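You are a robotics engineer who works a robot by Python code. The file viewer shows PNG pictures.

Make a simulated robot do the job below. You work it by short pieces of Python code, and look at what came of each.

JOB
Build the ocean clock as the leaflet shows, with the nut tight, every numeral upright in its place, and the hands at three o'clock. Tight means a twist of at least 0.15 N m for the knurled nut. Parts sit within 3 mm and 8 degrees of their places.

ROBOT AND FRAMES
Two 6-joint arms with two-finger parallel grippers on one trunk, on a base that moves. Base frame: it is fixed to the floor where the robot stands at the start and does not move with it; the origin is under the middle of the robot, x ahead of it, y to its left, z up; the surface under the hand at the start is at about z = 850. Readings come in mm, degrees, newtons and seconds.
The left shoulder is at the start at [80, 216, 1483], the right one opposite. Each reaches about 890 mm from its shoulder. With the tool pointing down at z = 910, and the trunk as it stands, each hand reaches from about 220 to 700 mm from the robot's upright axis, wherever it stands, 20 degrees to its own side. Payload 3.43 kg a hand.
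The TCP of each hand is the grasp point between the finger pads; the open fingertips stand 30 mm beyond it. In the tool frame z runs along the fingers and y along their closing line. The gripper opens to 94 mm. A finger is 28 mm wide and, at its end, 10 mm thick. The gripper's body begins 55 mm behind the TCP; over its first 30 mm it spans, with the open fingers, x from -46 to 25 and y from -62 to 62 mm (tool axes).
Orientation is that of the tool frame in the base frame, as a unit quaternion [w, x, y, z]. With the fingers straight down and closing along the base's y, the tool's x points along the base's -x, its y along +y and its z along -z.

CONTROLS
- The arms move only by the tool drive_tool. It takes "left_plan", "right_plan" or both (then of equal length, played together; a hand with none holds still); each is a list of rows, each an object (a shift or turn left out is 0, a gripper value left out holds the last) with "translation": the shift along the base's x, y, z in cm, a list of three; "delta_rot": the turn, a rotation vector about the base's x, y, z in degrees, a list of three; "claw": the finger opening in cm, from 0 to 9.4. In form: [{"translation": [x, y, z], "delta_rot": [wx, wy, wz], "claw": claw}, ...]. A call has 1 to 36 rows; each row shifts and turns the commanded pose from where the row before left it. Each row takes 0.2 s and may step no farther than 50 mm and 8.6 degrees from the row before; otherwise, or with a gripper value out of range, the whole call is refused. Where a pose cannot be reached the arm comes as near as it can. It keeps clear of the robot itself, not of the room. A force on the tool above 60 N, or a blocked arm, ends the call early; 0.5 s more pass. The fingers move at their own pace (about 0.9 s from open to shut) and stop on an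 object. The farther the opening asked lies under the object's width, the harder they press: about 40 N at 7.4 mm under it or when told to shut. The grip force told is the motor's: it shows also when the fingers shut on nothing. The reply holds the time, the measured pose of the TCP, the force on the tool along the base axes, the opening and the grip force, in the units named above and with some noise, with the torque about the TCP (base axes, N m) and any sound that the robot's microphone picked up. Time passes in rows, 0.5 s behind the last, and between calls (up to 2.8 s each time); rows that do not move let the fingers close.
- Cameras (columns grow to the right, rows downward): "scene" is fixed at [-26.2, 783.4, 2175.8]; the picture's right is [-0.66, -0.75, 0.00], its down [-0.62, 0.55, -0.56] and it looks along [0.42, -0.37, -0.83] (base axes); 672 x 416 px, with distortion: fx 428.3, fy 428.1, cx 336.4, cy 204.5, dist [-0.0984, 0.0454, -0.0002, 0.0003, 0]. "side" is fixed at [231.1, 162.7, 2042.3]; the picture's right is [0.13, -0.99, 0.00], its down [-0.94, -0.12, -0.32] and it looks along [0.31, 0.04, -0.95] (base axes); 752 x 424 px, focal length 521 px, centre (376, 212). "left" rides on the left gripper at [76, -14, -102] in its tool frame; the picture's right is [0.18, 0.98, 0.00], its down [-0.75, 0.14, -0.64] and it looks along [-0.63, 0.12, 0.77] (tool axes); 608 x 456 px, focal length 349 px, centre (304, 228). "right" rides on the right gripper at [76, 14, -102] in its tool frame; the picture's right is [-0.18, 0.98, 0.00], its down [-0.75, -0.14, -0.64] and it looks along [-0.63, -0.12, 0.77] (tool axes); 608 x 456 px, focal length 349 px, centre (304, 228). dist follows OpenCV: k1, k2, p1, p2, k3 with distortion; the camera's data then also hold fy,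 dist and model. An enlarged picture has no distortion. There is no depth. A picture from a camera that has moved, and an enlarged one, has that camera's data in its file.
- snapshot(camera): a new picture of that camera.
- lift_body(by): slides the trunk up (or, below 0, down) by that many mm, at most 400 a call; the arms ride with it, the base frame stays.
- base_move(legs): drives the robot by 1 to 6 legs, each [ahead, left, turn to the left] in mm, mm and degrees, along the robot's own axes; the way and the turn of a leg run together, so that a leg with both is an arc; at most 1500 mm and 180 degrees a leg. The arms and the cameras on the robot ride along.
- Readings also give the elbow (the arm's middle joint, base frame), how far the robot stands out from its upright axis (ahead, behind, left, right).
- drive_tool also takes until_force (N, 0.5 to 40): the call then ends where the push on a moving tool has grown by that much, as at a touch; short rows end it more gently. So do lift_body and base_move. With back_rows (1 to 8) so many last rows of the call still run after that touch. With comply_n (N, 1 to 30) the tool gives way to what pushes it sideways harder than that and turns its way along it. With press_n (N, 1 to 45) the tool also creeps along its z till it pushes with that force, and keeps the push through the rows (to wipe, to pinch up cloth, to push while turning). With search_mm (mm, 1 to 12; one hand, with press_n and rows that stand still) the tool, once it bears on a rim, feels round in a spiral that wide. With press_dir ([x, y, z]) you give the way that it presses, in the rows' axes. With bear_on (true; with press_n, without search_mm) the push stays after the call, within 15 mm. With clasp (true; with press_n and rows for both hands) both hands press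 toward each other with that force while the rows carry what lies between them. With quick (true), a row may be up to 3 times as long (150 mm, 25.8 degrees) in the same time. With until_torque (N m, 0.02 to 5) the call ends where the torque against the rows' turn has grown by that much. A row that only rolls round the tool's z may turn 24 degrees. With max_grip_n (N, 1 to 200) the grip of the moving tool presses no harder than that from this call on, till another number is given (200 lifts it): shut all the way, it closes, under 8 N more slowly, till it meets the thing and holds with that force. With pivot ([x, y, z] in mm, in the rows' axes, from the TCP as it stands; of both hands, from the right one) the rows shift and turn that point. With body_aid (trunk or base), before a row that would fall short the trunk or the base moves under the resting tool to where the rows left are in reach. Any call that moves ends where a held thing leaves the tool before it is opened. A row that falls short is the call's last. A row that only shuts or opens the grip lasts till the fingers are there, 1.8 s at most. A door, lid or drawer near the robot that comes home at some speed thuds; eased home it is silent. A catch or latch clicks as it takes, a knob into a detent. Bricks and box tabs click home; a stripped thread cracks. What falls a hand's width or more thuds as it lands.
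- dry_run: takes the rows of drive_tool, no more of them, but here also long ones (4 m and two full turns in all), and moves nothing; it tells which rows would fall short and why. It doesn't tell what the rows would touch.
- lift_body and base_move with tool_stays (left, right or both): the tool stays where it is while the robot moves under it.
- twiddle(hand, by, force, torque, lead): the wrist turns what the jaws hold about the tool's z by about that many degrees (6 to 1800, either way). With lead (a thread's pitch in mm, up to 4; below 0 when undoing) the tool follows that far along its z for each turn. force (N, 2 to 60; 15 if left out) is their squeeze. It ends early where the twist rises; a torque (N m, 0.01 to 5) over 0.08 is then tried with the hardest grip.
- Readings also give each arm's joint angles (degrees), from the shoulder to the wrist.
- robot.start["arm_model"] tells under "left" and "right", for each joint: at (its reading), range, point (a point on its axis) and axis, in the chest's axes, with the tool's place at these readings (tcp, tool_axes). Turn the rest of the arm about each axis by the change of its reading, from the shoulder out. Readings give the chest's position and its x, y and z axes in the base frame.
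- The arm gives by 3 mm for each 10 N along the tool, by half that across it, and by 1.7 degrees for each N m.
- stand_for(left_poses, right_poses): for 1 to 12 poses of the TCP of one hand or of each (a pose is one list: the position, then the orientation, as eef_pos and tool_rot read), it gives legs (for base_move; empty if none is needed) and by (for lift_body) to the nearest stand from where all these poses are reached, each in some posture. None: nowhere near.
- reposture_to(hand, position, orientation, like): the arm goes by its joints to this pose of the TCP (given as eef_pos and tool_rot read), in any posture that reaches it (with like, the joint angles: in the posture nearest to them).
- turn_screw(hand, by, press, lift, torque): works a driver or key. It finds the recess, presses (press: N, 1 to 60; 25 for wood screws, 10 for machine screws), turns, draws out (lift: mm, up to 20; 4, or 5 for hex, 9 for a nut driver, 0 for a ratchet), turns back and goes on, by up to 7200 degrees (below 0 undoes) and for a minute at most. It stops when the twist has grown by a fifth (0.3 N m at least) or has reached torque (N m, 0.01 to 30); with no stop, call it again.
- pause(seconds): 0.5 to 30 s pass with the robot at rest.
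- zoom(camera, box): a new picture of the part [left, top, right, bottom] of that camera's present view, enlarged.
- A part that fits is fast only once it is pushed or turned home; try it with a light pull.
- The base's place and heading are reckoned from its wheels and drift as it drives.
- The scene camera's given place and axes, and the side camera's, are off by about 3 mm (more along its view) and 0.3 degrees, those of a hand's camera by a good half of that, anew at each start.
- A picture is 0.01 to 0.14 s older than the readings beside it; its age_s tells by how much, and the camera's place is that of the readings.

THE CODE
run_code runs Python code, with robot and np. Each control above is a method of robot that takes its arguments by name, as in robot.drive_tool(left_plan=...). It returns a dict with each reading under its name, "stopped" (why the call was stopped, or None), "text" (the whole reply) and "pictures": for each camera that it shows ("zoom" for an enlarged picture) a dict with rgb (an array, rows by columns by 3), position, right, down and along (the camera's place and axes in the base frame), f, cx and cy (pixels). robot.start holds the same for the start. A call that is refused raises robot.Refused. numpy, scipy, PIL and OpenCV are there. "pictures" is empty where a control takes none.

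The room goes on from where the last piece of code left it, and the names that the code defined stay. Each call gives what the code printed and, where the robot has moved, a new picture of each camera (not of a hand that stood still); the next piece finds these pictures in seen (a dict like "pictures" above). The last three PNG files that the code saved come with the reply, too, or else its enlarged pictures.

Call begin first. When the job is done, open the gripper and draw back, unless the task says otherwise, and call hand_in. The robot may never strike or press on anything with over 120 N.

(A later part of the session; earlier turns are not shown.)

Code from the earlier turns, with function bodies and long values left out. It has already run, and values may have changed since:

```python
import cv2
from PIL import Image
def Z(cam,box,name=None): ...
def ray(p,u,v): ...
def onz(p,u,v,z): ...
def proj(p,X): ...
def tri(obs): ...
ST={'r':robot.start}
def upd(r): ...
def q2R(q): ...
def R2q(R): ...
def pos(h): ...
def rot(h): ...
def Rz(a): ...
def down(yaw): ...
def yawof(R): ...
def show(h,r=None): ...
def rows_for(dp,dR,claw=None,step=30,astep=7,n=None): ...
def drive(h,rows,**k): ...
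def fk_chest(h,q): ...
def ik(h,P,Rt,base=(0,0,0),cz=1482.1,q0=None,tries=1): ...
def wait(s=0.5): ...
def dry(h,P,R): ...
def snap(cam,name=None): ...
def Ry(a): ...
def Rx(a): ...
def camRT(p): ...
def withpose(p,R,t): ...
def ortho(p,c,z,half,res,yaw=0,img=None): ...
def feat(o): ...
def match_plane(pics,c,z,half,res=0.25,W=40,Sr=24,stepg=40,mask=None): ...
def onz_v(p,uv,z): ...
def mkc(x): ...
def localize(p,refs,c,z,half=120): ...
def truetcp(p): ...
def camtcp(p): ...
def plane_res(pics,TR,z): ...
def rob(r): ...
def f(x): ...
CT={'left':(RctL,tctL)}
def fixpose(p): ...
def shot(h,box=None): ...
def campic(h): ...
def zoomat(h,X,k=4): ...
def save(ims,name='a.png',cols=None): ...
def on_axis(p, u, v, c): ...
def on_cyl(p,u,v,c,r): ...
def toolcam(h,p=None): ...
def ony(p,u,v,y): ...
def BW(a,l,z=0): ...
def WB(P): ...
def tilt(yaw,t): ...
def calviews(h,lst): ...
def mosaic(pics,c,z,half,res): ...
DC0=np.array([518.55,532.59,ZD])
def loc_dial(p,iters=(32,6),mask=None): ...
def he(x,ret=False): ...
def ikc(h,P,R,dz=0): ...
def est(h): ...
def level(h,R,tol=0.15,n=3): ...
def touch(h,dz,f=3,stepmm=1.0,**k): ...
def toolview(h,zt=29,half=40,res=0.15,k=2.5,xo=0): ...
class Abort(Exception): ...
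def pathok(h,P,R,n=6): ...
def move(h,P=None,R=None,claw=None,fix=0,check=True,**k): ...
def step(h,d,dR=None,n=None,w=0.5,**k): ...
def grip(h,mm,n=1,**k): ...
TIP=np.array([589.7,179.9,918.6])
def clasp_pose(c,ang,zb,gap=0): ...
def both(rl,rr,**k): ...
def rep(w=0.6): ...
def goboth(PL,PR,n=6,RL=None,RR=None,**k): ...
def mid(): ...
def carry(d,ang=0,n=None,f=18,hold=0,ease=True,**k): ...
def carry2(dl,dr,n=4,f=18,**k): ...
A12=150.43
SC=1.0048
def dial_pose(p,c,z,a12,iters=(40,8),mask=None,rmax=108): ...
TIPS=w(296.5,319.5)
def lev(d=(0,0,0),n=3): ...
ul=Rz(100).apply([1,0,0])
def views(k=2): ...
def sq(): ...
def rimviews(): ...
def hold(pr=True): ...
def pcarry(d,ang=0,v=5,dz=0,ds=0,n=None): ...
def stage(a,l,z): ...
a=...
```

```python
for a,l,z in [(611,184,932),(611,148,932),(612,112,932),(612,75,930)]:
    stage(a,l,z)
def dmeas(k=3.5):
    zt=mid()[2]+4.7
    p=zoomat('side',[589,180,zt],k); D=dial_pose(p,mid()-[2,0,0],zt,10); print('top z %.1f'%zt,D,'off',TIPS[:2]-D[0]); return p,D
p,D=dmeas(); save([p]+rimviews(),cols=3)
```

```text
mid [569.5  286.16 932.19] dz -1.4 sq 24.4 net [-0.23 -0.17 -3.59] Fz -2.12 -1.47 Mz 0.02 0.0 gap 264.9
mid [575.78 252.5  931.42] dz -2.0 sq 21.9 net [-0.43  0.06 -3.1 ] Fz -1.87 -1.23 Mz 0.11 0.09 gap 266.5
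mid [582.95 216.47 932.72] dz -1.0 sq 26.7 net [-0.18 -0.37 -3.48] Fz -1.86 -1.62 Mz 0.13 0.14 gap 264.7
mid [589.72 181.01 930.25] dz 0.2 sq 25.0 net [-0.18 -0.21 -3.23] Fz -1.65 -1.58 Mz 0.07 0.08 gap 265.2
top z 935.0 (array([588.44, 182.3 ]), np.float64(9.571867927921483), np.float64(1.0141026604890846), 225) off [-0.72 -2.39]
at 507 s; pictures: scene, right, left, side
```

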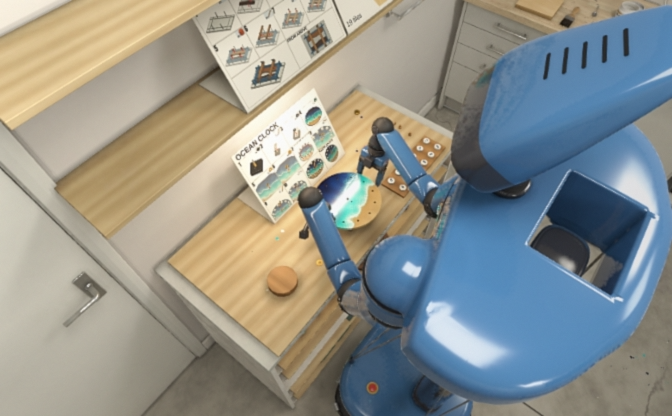

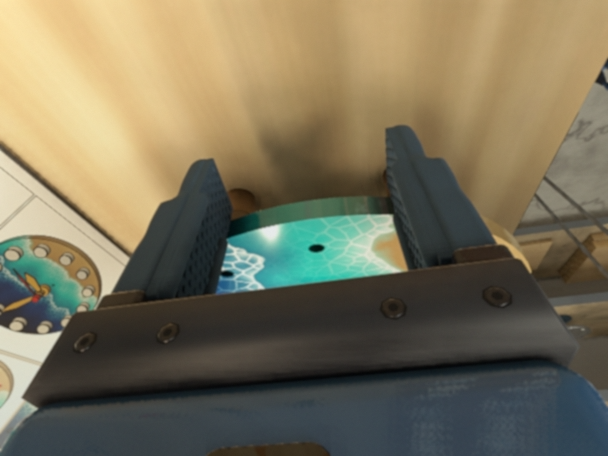

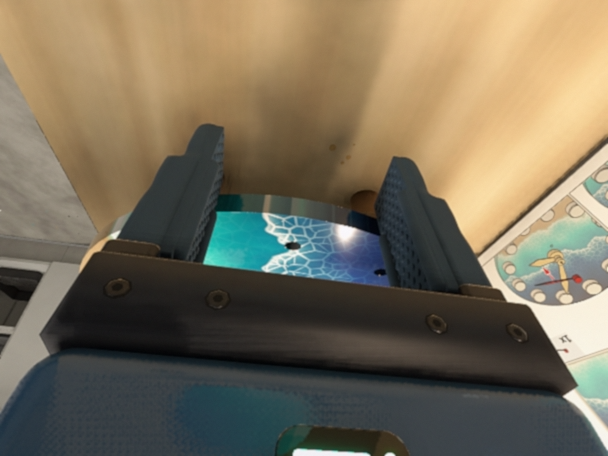

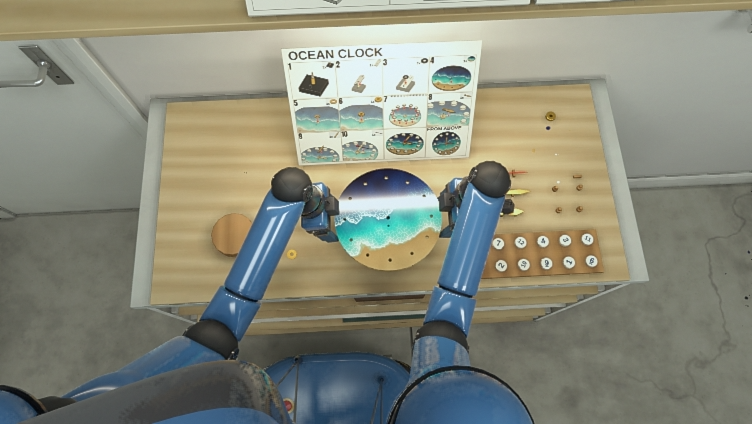

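```python
o=TIPS[:2]-D[0]; pcarry([o[0],o[1],-4],ang=0.5,n=4); hold(); p,D=dmeas()
o=TIPS[:2]-D[0]
if np.linalg.norm(o)<1.8:
    pcarry([o[0],o[1],-10],n=6); hold(); p,D=dmeas()
p6=zoomat('side',[588,180,920],6); save([cv2.resize(p6['rgb'][150:280,300:450],None,fx=4,fy=4,interpolation=cv2.INTER_CUBIC)]+rimviews(),'b.png')
```

```text
mid [589.39 178.66 925.63] dz -0.9 sq 25.0 net [-0.07 -0.11 -3.5 ] Fz -1.64 -1.86 Mz 0.01 0.11 gap 265.1
top z 930.3 (array([588.23, 180.46]), np.float64(10.071519021333668), np.float64(1.0143924829491144), 228) off [-0.51 -0.55]
mid [588.74 178.31 915.08] dz -0.8 sq 24.7 net [ 0.06 -0.5  -2.99] Fz -1.48 -1.51 Mz 0.05 0.12 gap 265.4
top z 919.8 (array([587.1 , 179.65]), np.float64(10.05828847467563), np.float64(1.0144812074044625), 228) off [0.62 0.25]
at 511 s; pictures: scene, right, left, side, b.png
```

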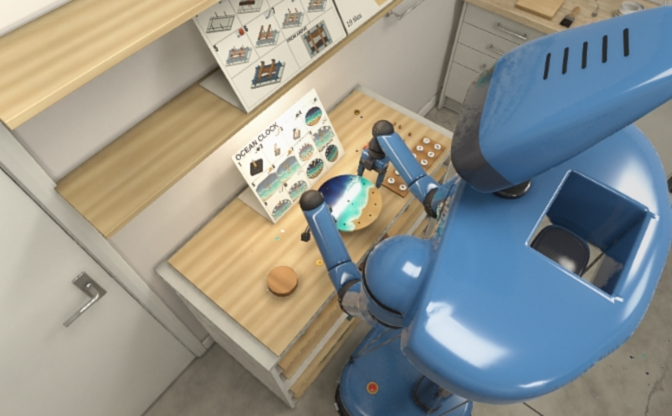

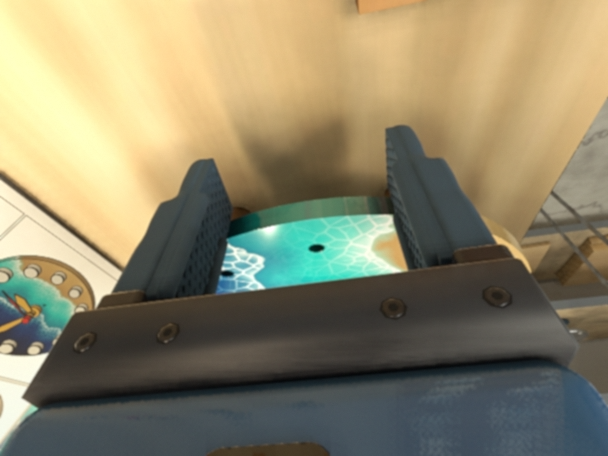

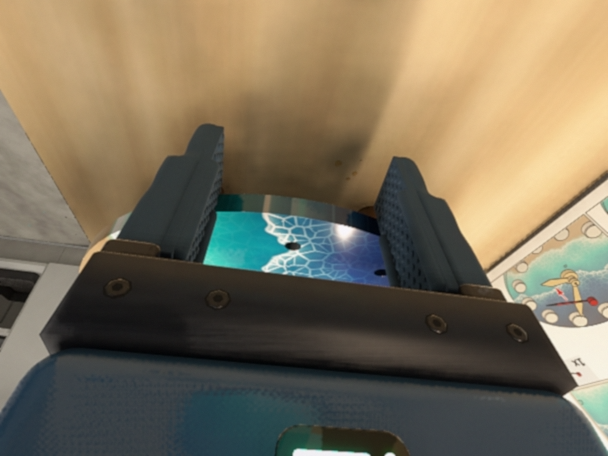

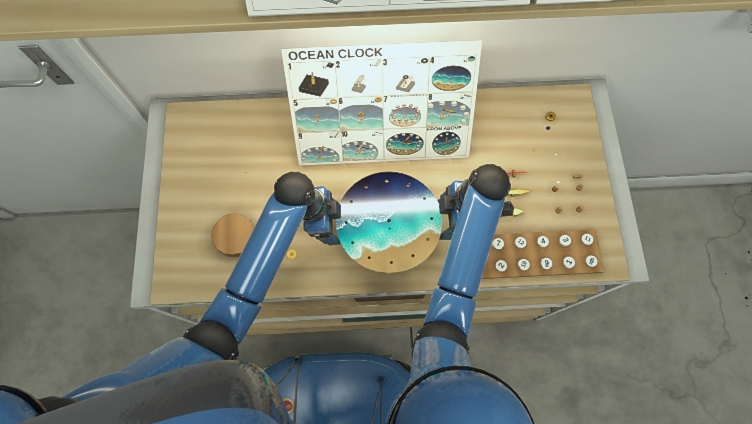

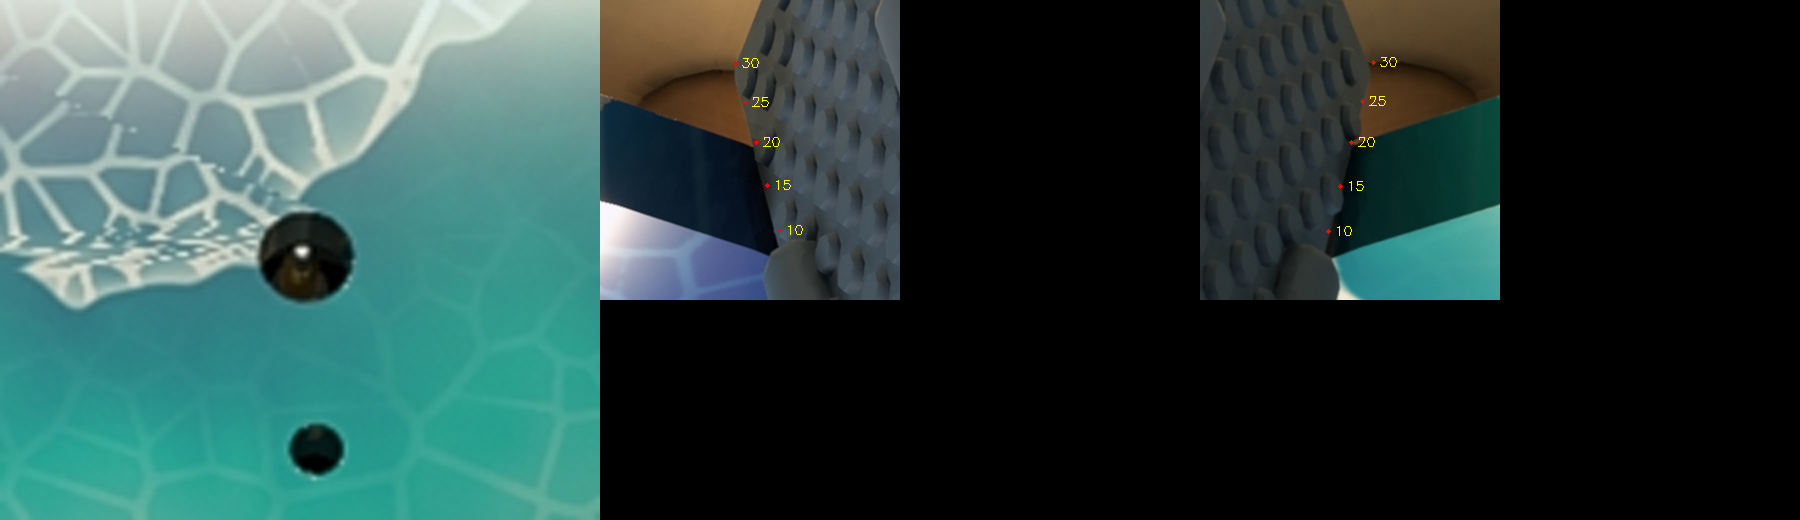

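```python
for dzz in (-9,-4,-3,-3,-3,-3,-3,-2,-1.5,-1.5):
    o=(TIPS[:2]-D[0])*0.6
    r=ST['r']; net=np.array(r['left_mean force'])+np.array(r['right_mean force'])
    if mid()[2]<901: o=np.clip(net[:2]/6,-0.6,0.6)*(np.linalg.norm(net[:2])>1.2)
    dz=pos('left')[2]-pos('right')[2]
    pcarry([o[0],o[1],dzz],n=3 if dzz<-4 else 2,dz=-0.3*dz); net=hold(); p,D=dmeas()
    if net[2]>0.5 or np.linalg.norm(net[:2])>6: break
p6=zoomat('side',[588,180,900],6); save([cv2.resize(p6['rgb'][150:280,300:450],None,fx=4,fy=4,interpolation=cv2.INTER_CUBIC),np.hstack(rimviews())],'b.png')
```

```text
mid [588.6  178.44 905.6 ] dz 1.3 sq 25.7 net [-0.39  0.18 -3.01] Fz -1.63 -1.38 Mz 0.05 0.13 gap 264.8
top z 910.3 (array([587.64, 179.96]), np.float64(10.096269629935351), np.float64(1.0151552717702474), 231) off [ 0.08 -0.06]
mid [587.93 178.44 901.11] dz -0.9 sq 25.8 net [-0.07 -0.1  -3.53] Fz -1.94 -1.59 Mz 0.06 0.19 gap 263.3
top z 905.8 (array([587.32, 179.98]), np.float64(10.223593799666828), np.float64(1.015011314908689), 228) off [ 0.4  -0.07]
mid [588.18 178.61 897.53] dz -0.1 sq 24.6 net [-0.05 -0.14 -3.12] Fz -1.88 -1.24 Mz 0.09 0.11 gap 264.3
top z 902.2 (array([588.2 , 179.62]), np.float64(10.156905564957798), np.float64(1.015623859093175), 230) off [-0.48  0.28]
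mid [588.71 177.5  896.63] dz -0.1 sq 26.3 net [ 0.09 -0.17 -3.07] Fz -1.66 -1.41 Mz 0.1 0.17 gap 265.3
top z 901.3 (array([587.75, 179.14]), np.float64(10.242144377625976), np.float64(1.0141758295421575), 229) off [-0.03  0.76]
mid [589.36 178.25 892.18] dz -0.4 sq 24.4 net [-0.05  0.11 -3.55] Fz -1.59 -1.96 Mz 0.12 0.16 gap 264.0
top z 896.9 (array([588.  , 179.46]), np.float64(10.229722492380327), np.float64(1.0148348444728437), 225) off [-0.28  0.45]
mid [588.13 177.96 890.53] dz -0.7 sq 24.6 net [-0.3   0.58 -3.33] Fz -1.51 -1.82 Mz 0.13 0.13 gap 264.6
top z 895.2 (array([587.72, 179.21]), np.float64(10.181768654439502), np.float64(1.013835082276499), 222) off [-0.01  0.69]
mid [588.23 177.3  887.38] dz -0.8 sq 23.6 net [ 0.52  1.35 -3.37] Fz -1.9 -1.47 Mz 0.08 0.07 gap 265.1
top z 892.1 (array([587.93, 179.23]), np.float64(10.119984303999354), np.float64(1.0145833651815577), 224) off [-0.21  0.68]
mid [589.04 178.15 885.42] dz -0.3 sq 24.5 net [-0.33  0.86 -2.85] Fz -1.32 -1.53 Mz 0.11 0.13 gap 265.4
top z 890.1 (array([588.34, 179.26]), np.float64(10.143755219017027), np.float64(1.0149389680864043), 223) off [-0.62  0.65]
mid [588.46 178.4  884.09] dz 1.1 sq 23.8 net [ 0.87  0.08 -1.33] Fz -0.99 -0.34 Mz 0.14 0.23 gap 263.2
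top z 888.8 (array([588.01, 179.64]), np.float64(10.358010238963143), np.float64(1.0150150426151499), 226) off [-0.3   0.27]
mid [588.55 178.31 884.03] dz 1.1 sq 23.2 net [-0.3   0.26  4.25] Fz 2.3 1.95 Mz 0.06 0.17 gap 263.3
top z 888.7 (array([588.07, 179.54]), np.float64(10.227971510283457), np.float64(1.014897850338226), 223) off [-0.36  0.36]
at 524 s; pictures: scene, right, left, side, b.png
```

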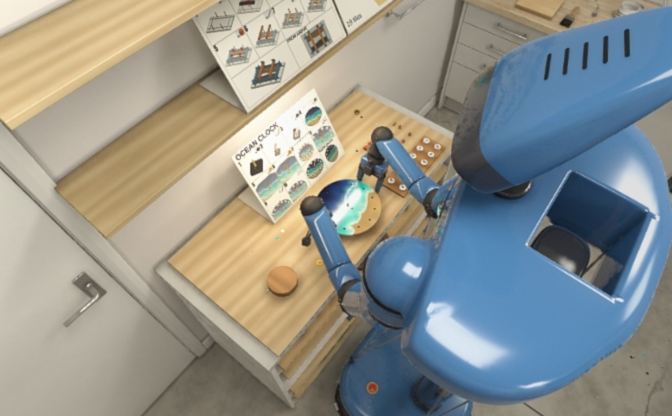

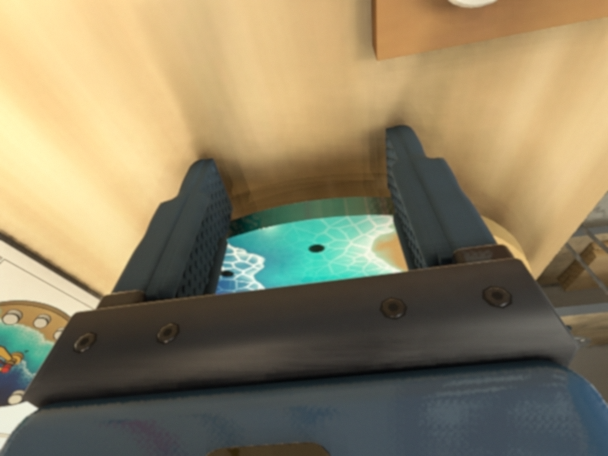

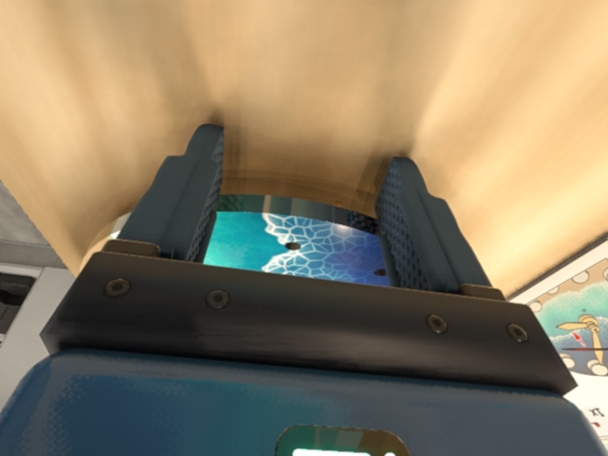

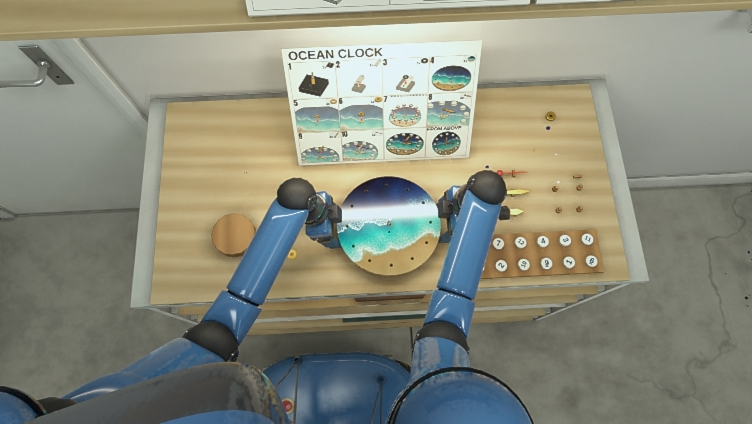

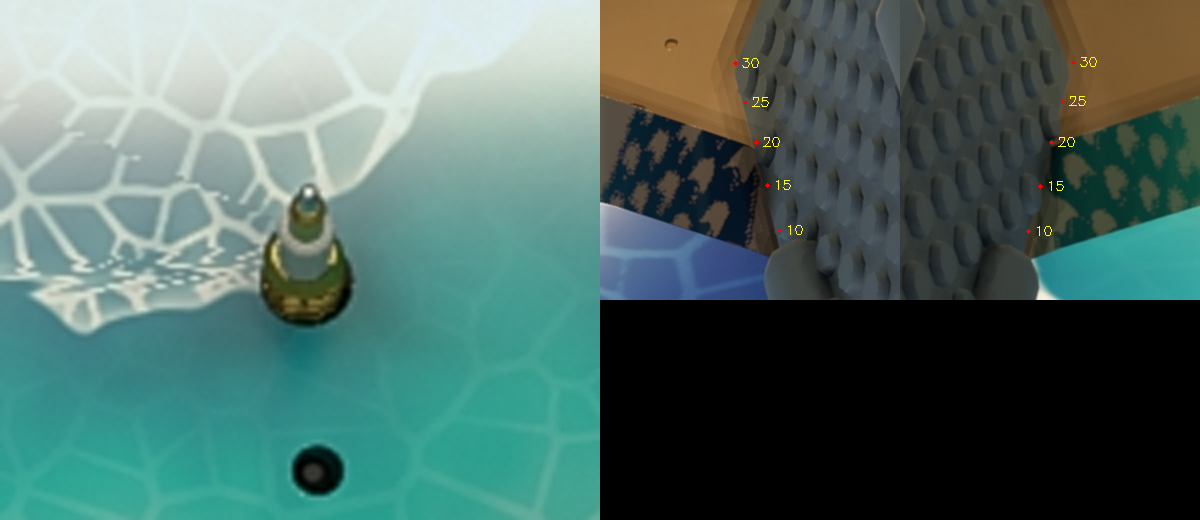

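```python
pcarry([0,0,0.8],ds=-5,n=3); hold()
pcarry([0,0,0],ds=-6,n=4); hold()
pcarry([0,0,2],ds=-10,n=4); hold()
both(rows_for([0,0,55],None,n=5),rows_for([0,0,55],None,n=5)); rep()
move('right',BW(600,-120,975),tilt(60,10))
WBr=np.array([494,394.5,864])
move('left',[505,400,955],down(-30),claw=36,verbose=False)
move('left',[WBr[0],WBr[1],925],down(10))
p=zoomat('left',WBr,4); o,w=ortho(p,WBr,864,25,0.1,yaw=10)
ps=zoomat('side',[588,180,890],3.5); print(dial_pose(ps,[588,180],890,10))
save([p,o,ps])
```

```text
mid [589.01 177.09 884.66] dz 1.8 sq 12.4 net [ 0.91 -0.24  2.4 ] Fz -0.2 2.6 Mz 0.16 0.08 gap 266.2
mid [587.89 177.64 884.26] dz 4.5 sq 0.2 net [0.06 0.12 0.32] Fz 0.0 0.32 Mz 0.04 0.04 gap 269.6
mid [588.57 177.43 885.41] dz 3.4 sq 0.3 net [-0.03  0.1   0.1 ] Fz -0.01 0.11 Mz 0.01 0.01 gap 288.8
left [562.0, 320.2, 955.0] F [-0.08, -0.19, 0.13] M [0.01, 0.01, 0.01] w 69.8
right [614.9, 34.4, 952.6] F [-0.01, -0.18, -0.34] M [-0.02, -0.02, 0.02] w 69.7
right t 534.1 pos [611.7, -13.3, 972.7] yaw 59.97 z [0.09, 0.155, -0.984] F [0.2, 0.6, -0.2] M [-0.01, 0.01, 0.0] w 69.7 ff 0.0 J [27.0, 12.3, 0.0, 99.6, 10.6, -109.3, -73.5] stop None
left t 539.8 pos [494.7, 393.9, 924.7] yaw 10.21 z [0.002, 0.004, -1.0] F [-0.4, -0.3, 0.2] M [0.03, 0.0, -0.01] w 36.6 ff 0.1 J [-26.1, 6.2, 0.0, 99.1, -0.2, -105.3, 26.4] stop None
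(array([587.7 , 179.27]), np.float64(10.321439476014636), np.float64(1.013772222987936), 225)
at 540 s; pictures: scene, right, left, side
```

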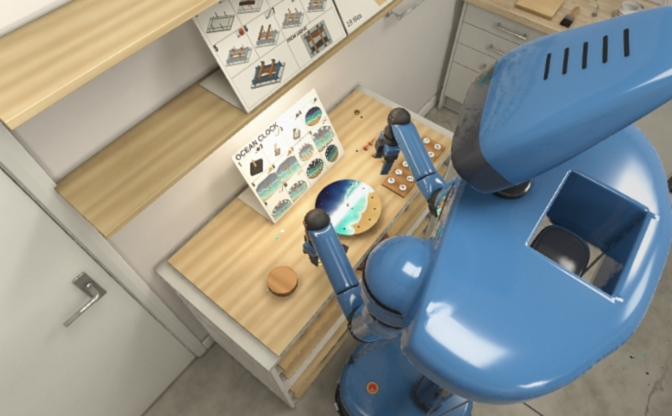

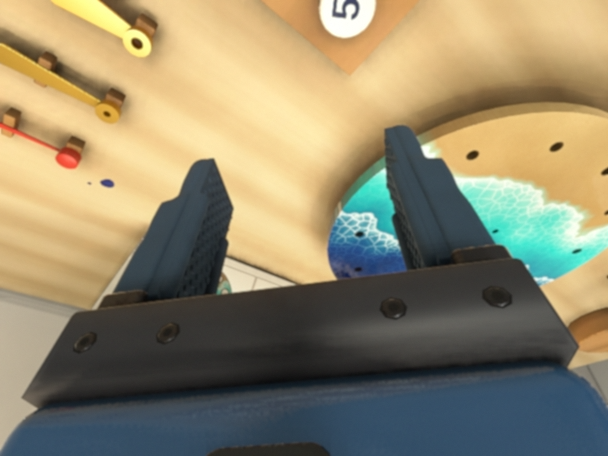

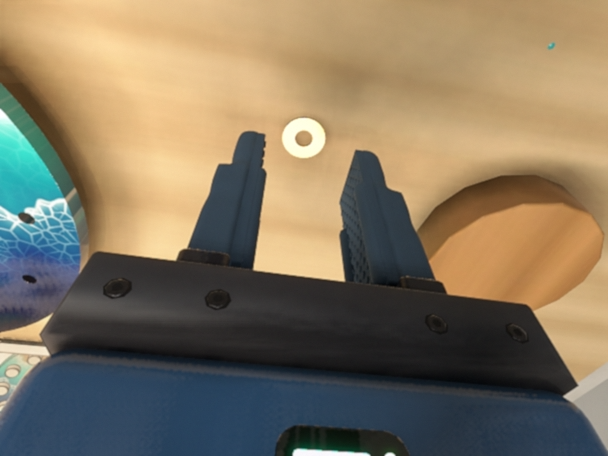

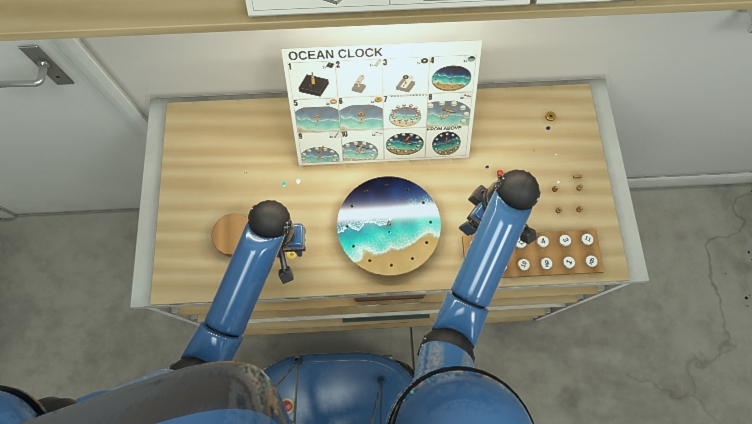

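```python
_save=save
def save(ims,name='a.png',cols=None):
    _save(ims,name,cols); im=Image.open(name)
    if max(im.size)>1800: im.resize((int(im.size[0]*1800/max(im.size)),int(im.size[1]*1800/max(im.size))),Image.LANCZOS).save(name)
p=shot('left'); W=onz(p,304,138,864); print(W)
level('left',down(10)); e,_=est('left'); G=W+Rz(10).apply([4,0,0])
step('left',np.r_[(G-e)[:2],900-e[2]],n=5)
touch('left',12,2.5)
p,o,w=toolview('left',28.5,half=30,res=0.12,k=3.5); save([p,o]); print(p['ep'])
```

```text
[494.58 394.09 864.  ]
left [499.2, 395.6, 897.8] meanF [-0.09, -0.13, 0.06] M [-0.01, 0.01, 0.06] w 36.6
touch: stopped in row 8 (left hand): the force on the tool changed by as much as was asked; the commanded pose now lies on the row's line, as far along as the tool got | pos [497.6, 394.8, 892.4] meanF [-0.58, 0.28, 1.07] M [-0.03, 0.0, 0.01]
[498.06 395.14 892.1 ]
at 547 s; pictures: scene, left, side, a.png
```

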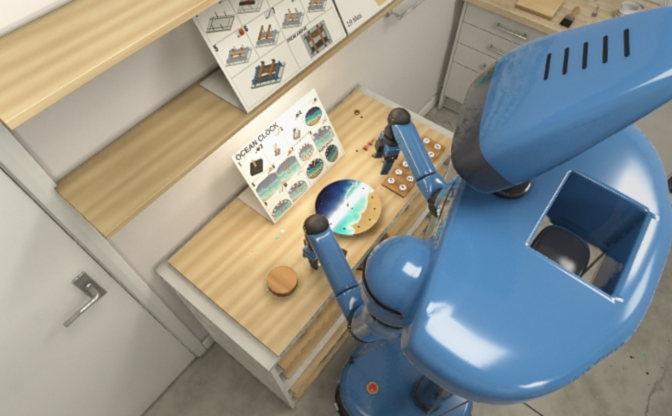

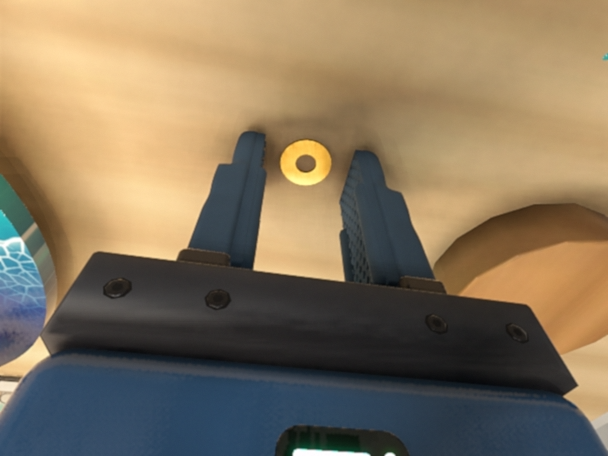

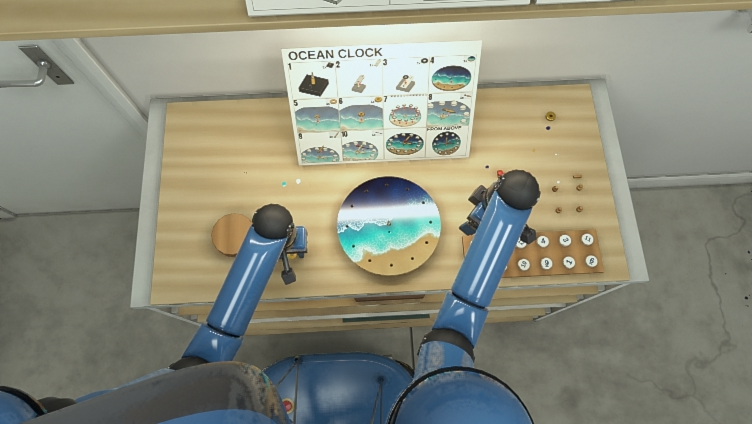

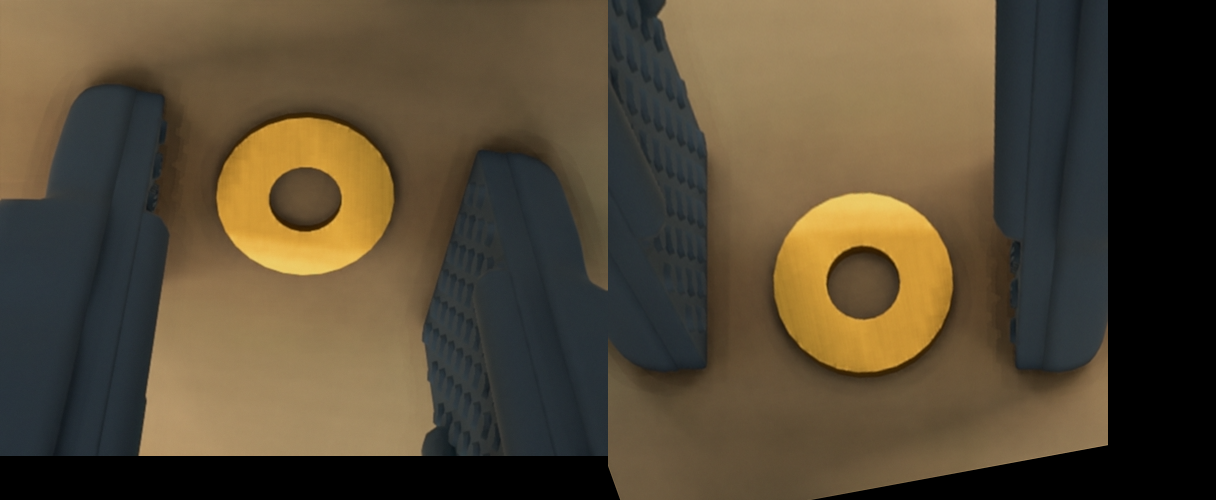

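```python
r=drive('left',[{'claw':0}]*8,max_grip_n=15,press_n=1.5); show('left'); r=wait(0.5)
p1,o1,w=toolview('left',28.5,half=30,res=0.12,k=3.5)
r=drive('left',rows_for([0,0,3],None,n=2)+rows_for([0,0,12],None,n=3)); wait(0.6); show('left')
p2,o2,w=toolview('left',28.5,half=30,res=0.12,k=3.5); save([p2,o1,o2])
```

```text
left t 552.0 pos [497.9, 394.3, 892.3] yaw 9.98 z [-0.002, -0.0, -1.0] F [-0.5, 0.3, 4.2] M [0.01, 0.05, 0.03] w 20.0 ff 12.0 J [-25.9, 6.4, 0.0, 93.0, 0.0, -99.4, 26.1] stop None
left t 554.5 pos [497.8, 394.8, 907.2] yaw 9.98 z [-0.002, -0.0, -1.0] F [-0.1, -0.4, 1.2] M [0.01, 0.0, -0.03] w 20.0 ff 12.2 J [-25.8, 6.4, 0.0, 95.5, 0.0, -101.8, 26.1] stop None
at 555 s; pictures: scene, left, side, a.png
```

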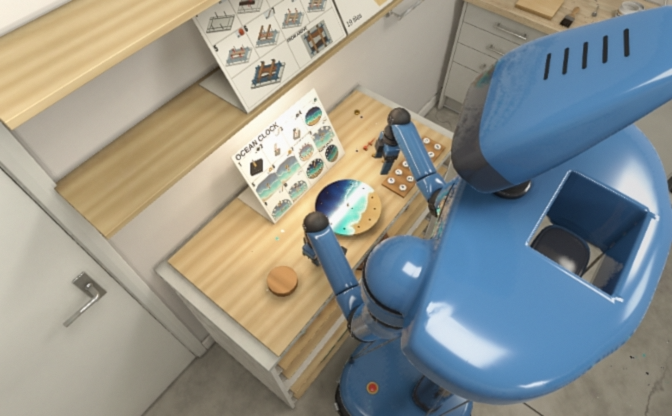

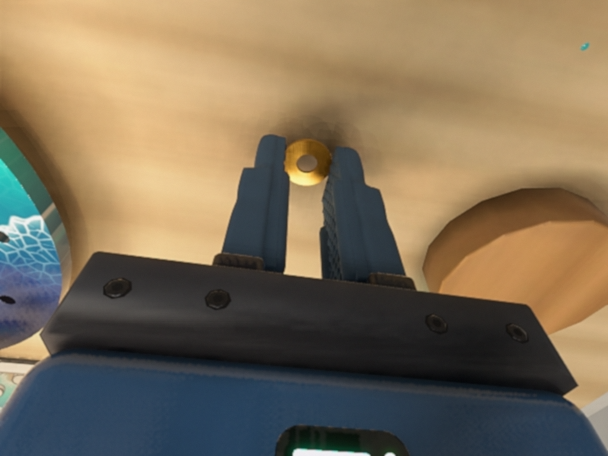

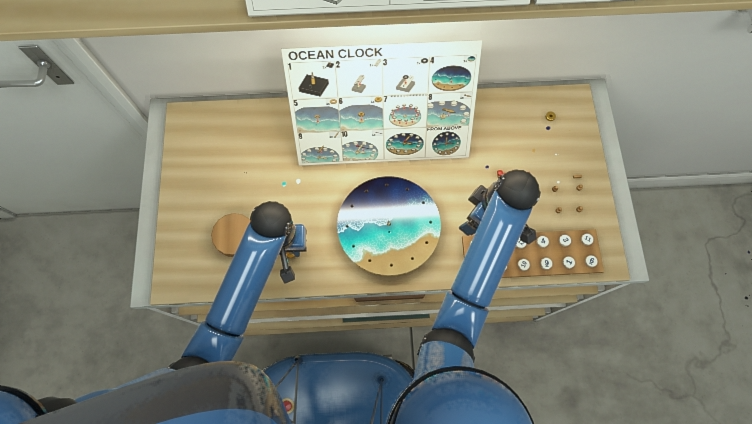

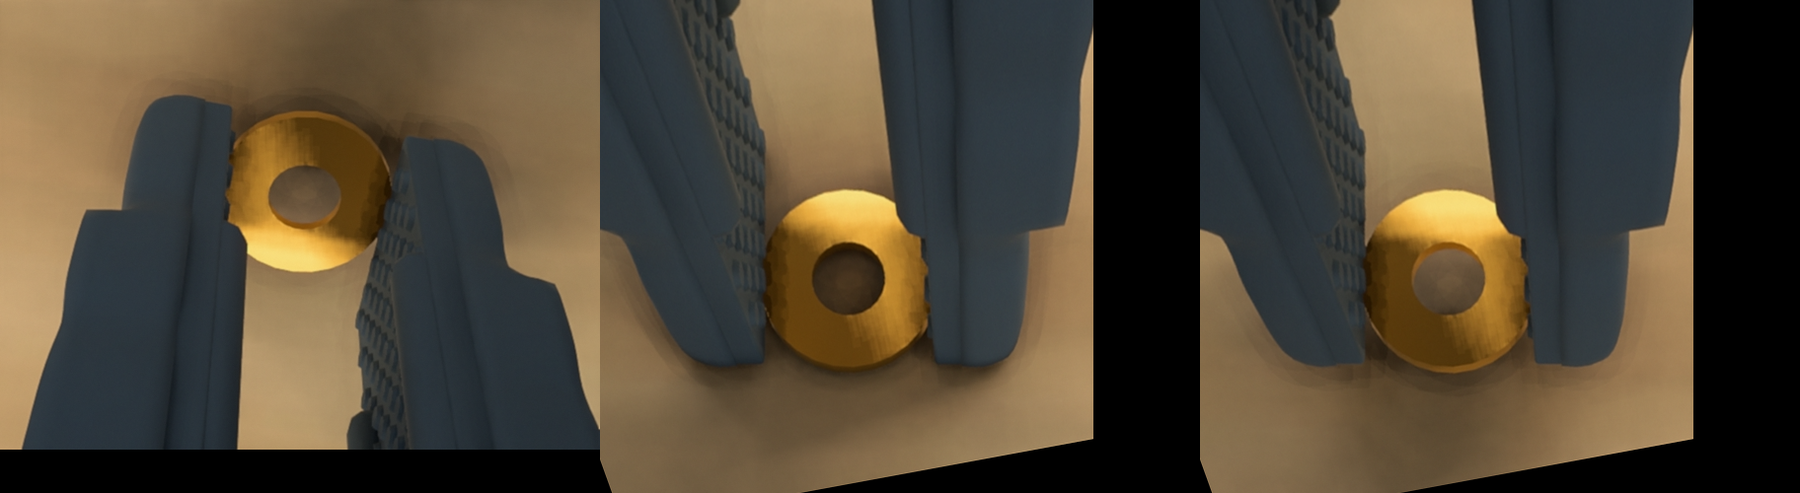

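```python
HH=w(251.5,282); print(HH)
DN={'c':np.array([589.5,179.5,889.7]),'a':10.3}
def locd(h,p=None,iters=(32,6)):
    """true pose of hand h, taking the mounted dial (DN) as the reference"""
    p=p or shot(h); T=Rz(A12-DN['a']); R,t=camRT(p)
    q=withpose(p,T*R,DC0+T.apply(t-DN['c'])/SC)
    q2,n,e=loc_dial(q,iters,mask=np.full(p['rgb'].shape[:2],255,np.uint8))
    if q2 is None: raise Abort('no loc %d'%n)
    R,t=camRT(q2); R=T.inv()*R; t=DN['c']+T.inv().apply(t-DC0)*SC
    o=withpose(p,R,t); o['eR']=R*CT[h][0].inv(); o['ep']=t-o['eR'].apply(CT[h][1]); o['n']=n; o['e']=e; o['rp']=p['ep']; o['rR']=p['eR']
    return o
def zloc(h,L,X,k=5):
    z=zoomat(h,X,k); R,t=camRT(L); z=withpose(z,R,t); z['ep']=L['ep']; z['eR']=L['eR']; return z
move('left',pos('left')+[0,0,55],down(10),verbose=False)
R=down(10); P=TIP+[0,0,8]-R.apply(HH)
move('left',P+[0,0,8],R,step=20); level('left',R)
L=locd('left'); print(L['n'],L['e'],L['ep']-L['rp'],(L['eR']*L['rR'].inv()).as_rotvec(degrees=True))
hh=L['ep']+L['eR'].apply(HH); print(hh)
step('left',np.r_[DN['c'][:2],923]-hh)
L=locd('left'); hh=L['ep']+L['eR'].apply(HH); print(L['n'],L['e'],hh,L['ep']-L['rp'])
z=zloc('left',L,TIP); save([z])
```

```text
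[ 3.84 -0.18 28.5 ]
left t 560.1 pos [594.0, 181.6, 964.0] yaw 10.21 z [0.006, -0.001, -1.0] F [0.5, 0.3, -0.2] M [-0.01, 0.0, 0.0] w 20.0 ff 11.9 J [-43.9, 38.2, 0.0, 57.2, 0.0, -95.0, 44.2] stop None
96 0.024820905273401195 [ 0.26  1.03 -1.8 ] [-0.04  0.03 -0.02]
[589.35 182.27 933.53]
left [591.9, 178.3, 952.4] meanF [-0.06, 0.05, -0.08] M [0.02, -0.01, 0.04] w 20.0
100 0.026008782837493527 [589.27 179.24 922.78] [ 0.95  1.5  -1.04]
at 565 s; pictures: scene, left, side, a.png
```

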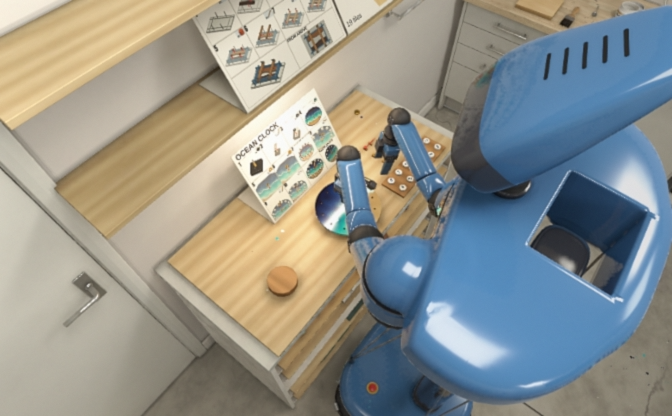

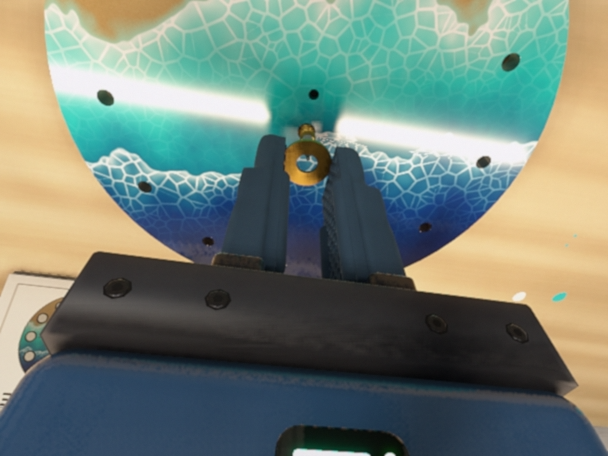

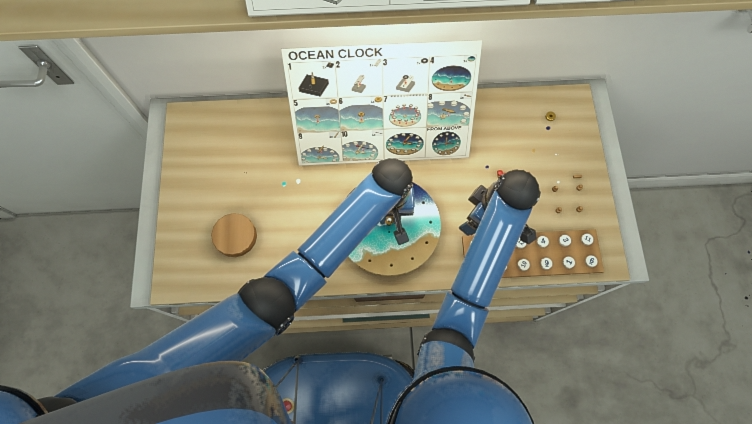

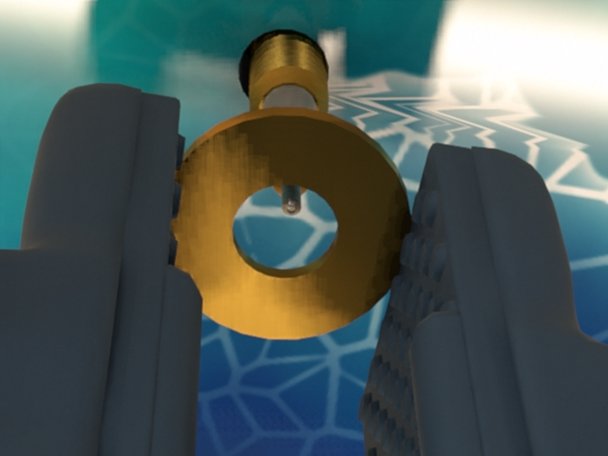

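```python
DN['c']=np.array([588.9,178.3,891.0])
L=locd('left'); z=zloc('left',L,TIP); OBS=[(z,291,206)]
hh=L['ep']+L['eR'].apply(HH); t=onz(z,291,206,918.6); print(t,hh)
step('left',np.r_[t[:2],903]-hh,until_force=1.5)
L=locd('left'); hh=L['ep']+L['eR'].apply(HH); print(L['n'],L['e'],hh,L['ep']-L['rp'])
z=zloc('left',L,[589,179,905]); save([z])
```

```text
[588.88 178.75 918.6 ] [588.66 178.04 924.08]
left [593.6, 179.7, 931.5] meanF [-0.15, -0.23, -0.01] M [-0.02, 0.01, -0.01] w 20.0
105 0.028270707132335815 [589.88 179.19 903.79] [ 0.1  -0.73  0.28]
at 566 s; pictures: scene, left, side, a.png
```

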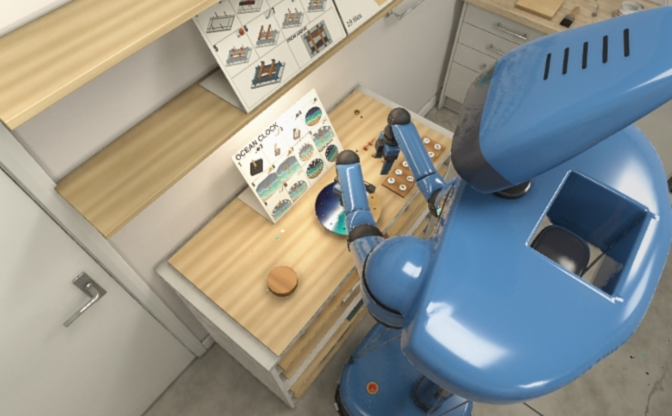

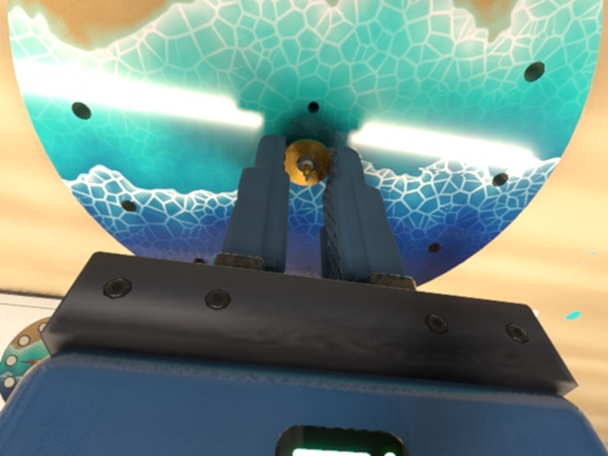

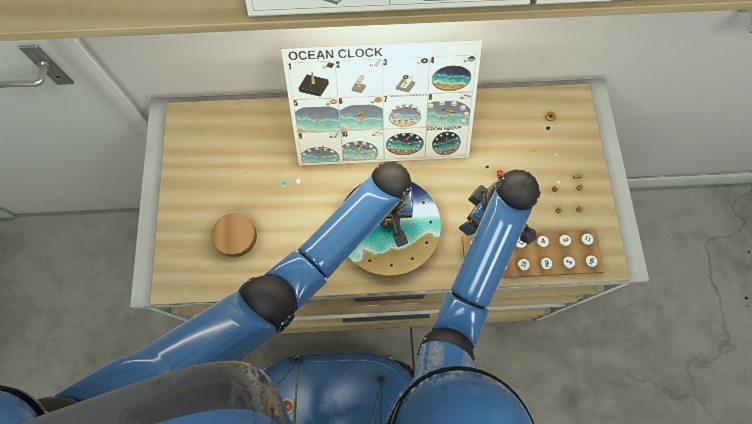

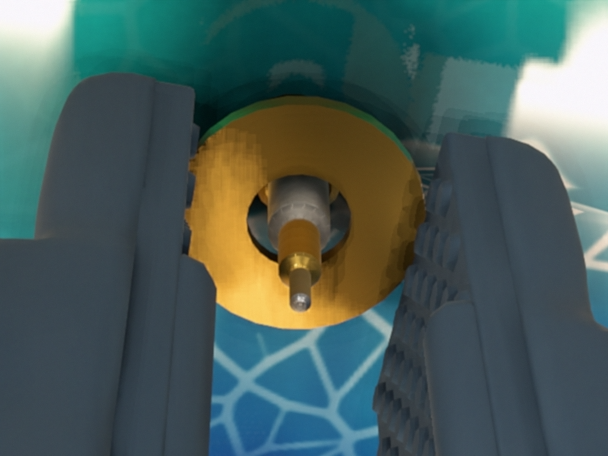

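```python
OBS.append((z,301,301)); print(tri(OBS), onz(z,301,301,918.6))
t=onz(z,301,301,918.6); d=t-hh
step('left',[d[0],d[1],-2],n=1)
L=locd('left'); hh=L['ep']+L['eR'].apply(HH); d=t-hh; print(d)
step('left',[0.5*d[0],0.5*d[1],-12],n=12,until_force=2)
L=locd('left'); hh=L['ep']+L['eR'].apply(HH); print(hh)
z=zloc('left',L,[589,179,897],4); save([z])
```

```text
(array([590.04, 179.27, 916.23]), [0.04375686331456642, 0.04375686331457106]) [588.67 178.78 918.6 ]
left [592.7, 178.7, 929.5] meanF [-0.28, -0.05, 0.1] M [0.0, -0.01, 0.0] w 20.0
[-0.26 -0.23 16.62]
stopped: stopped in row 10 (left hand): the force on the tool changed by as much as was asked; the commanded pose now lies on the row's line, as far along as the tool got
left [593.3, 178.1, 921.7] meanF [-0.78, -0.01, 1.17] M [0.04, -0.01, -0.01] w 20.0
[589.03 178.67 893.69]
at 571 s; pictures: scene, left, side, a.png
```

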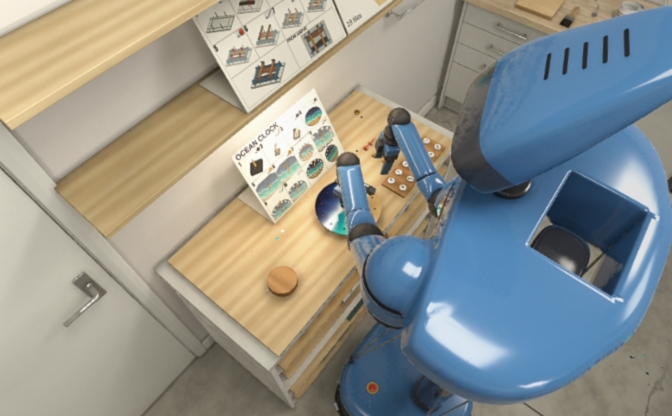

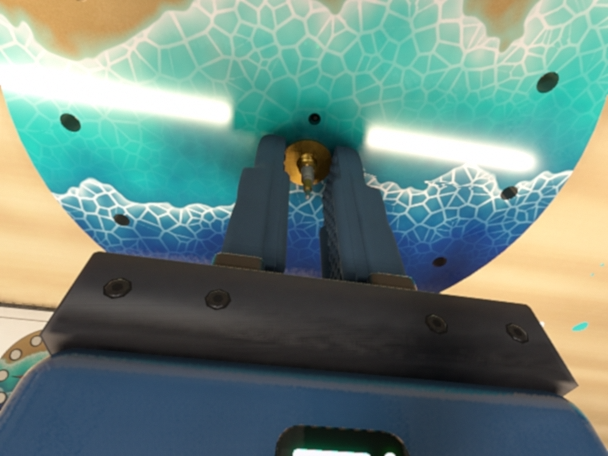

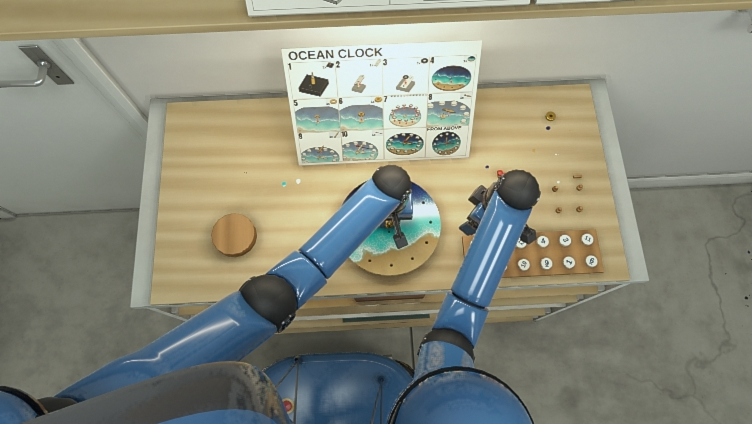

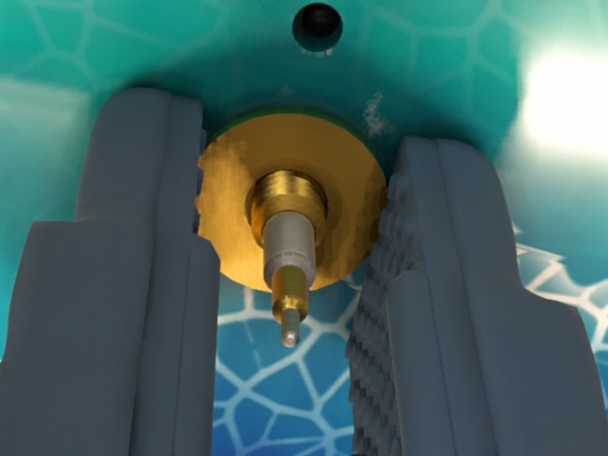

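```python
grip('left',32)
move('left',pos('left')+[0,0,45],down(10))
L=locd('left'); z=zloc('left',L,[589,179,897],4)
move('left',BW(560,330,975),down(10))
b=Z('side',[230,280,560,424]); s2=Z('scene',[270,250,450,416])
print(ST['r']['stands out'])
save([z,b,s2],cols=2)
```

```text
grip left 31.7 0.1 [-0.35, -0.66, 0.9] [-0.01, -0.01, 0.0]
left t 573.5 pos [592.2, 178.6, 967.6] yaw 9.98 z [-0.0, 0.004, -1.0] F [-0.5, -0.8, 0.1] M [0.03, 0.02, 0.02] w 31.8 ff 0.0 J [-44.3, 38.7, 0.0, 56.8, -0.1, -95.7, 44.6] stop None
left t 577.1 pos [494.1, 421.3, 974.4] yaw 10.10 z [0.002, -0.002, -1.0] F [0.0, -0.2, 0.5] M [0.01, -0.01, -0.03] w 31.8 ff 0.1 J [-22.0, 6.9, 0.0, 107.4, 0.1, -114.1, 22.4] stop None
[527.0, 408.0, 371.0, 467.0]
at 577 s; pictures: scene, left, side, a.png
```

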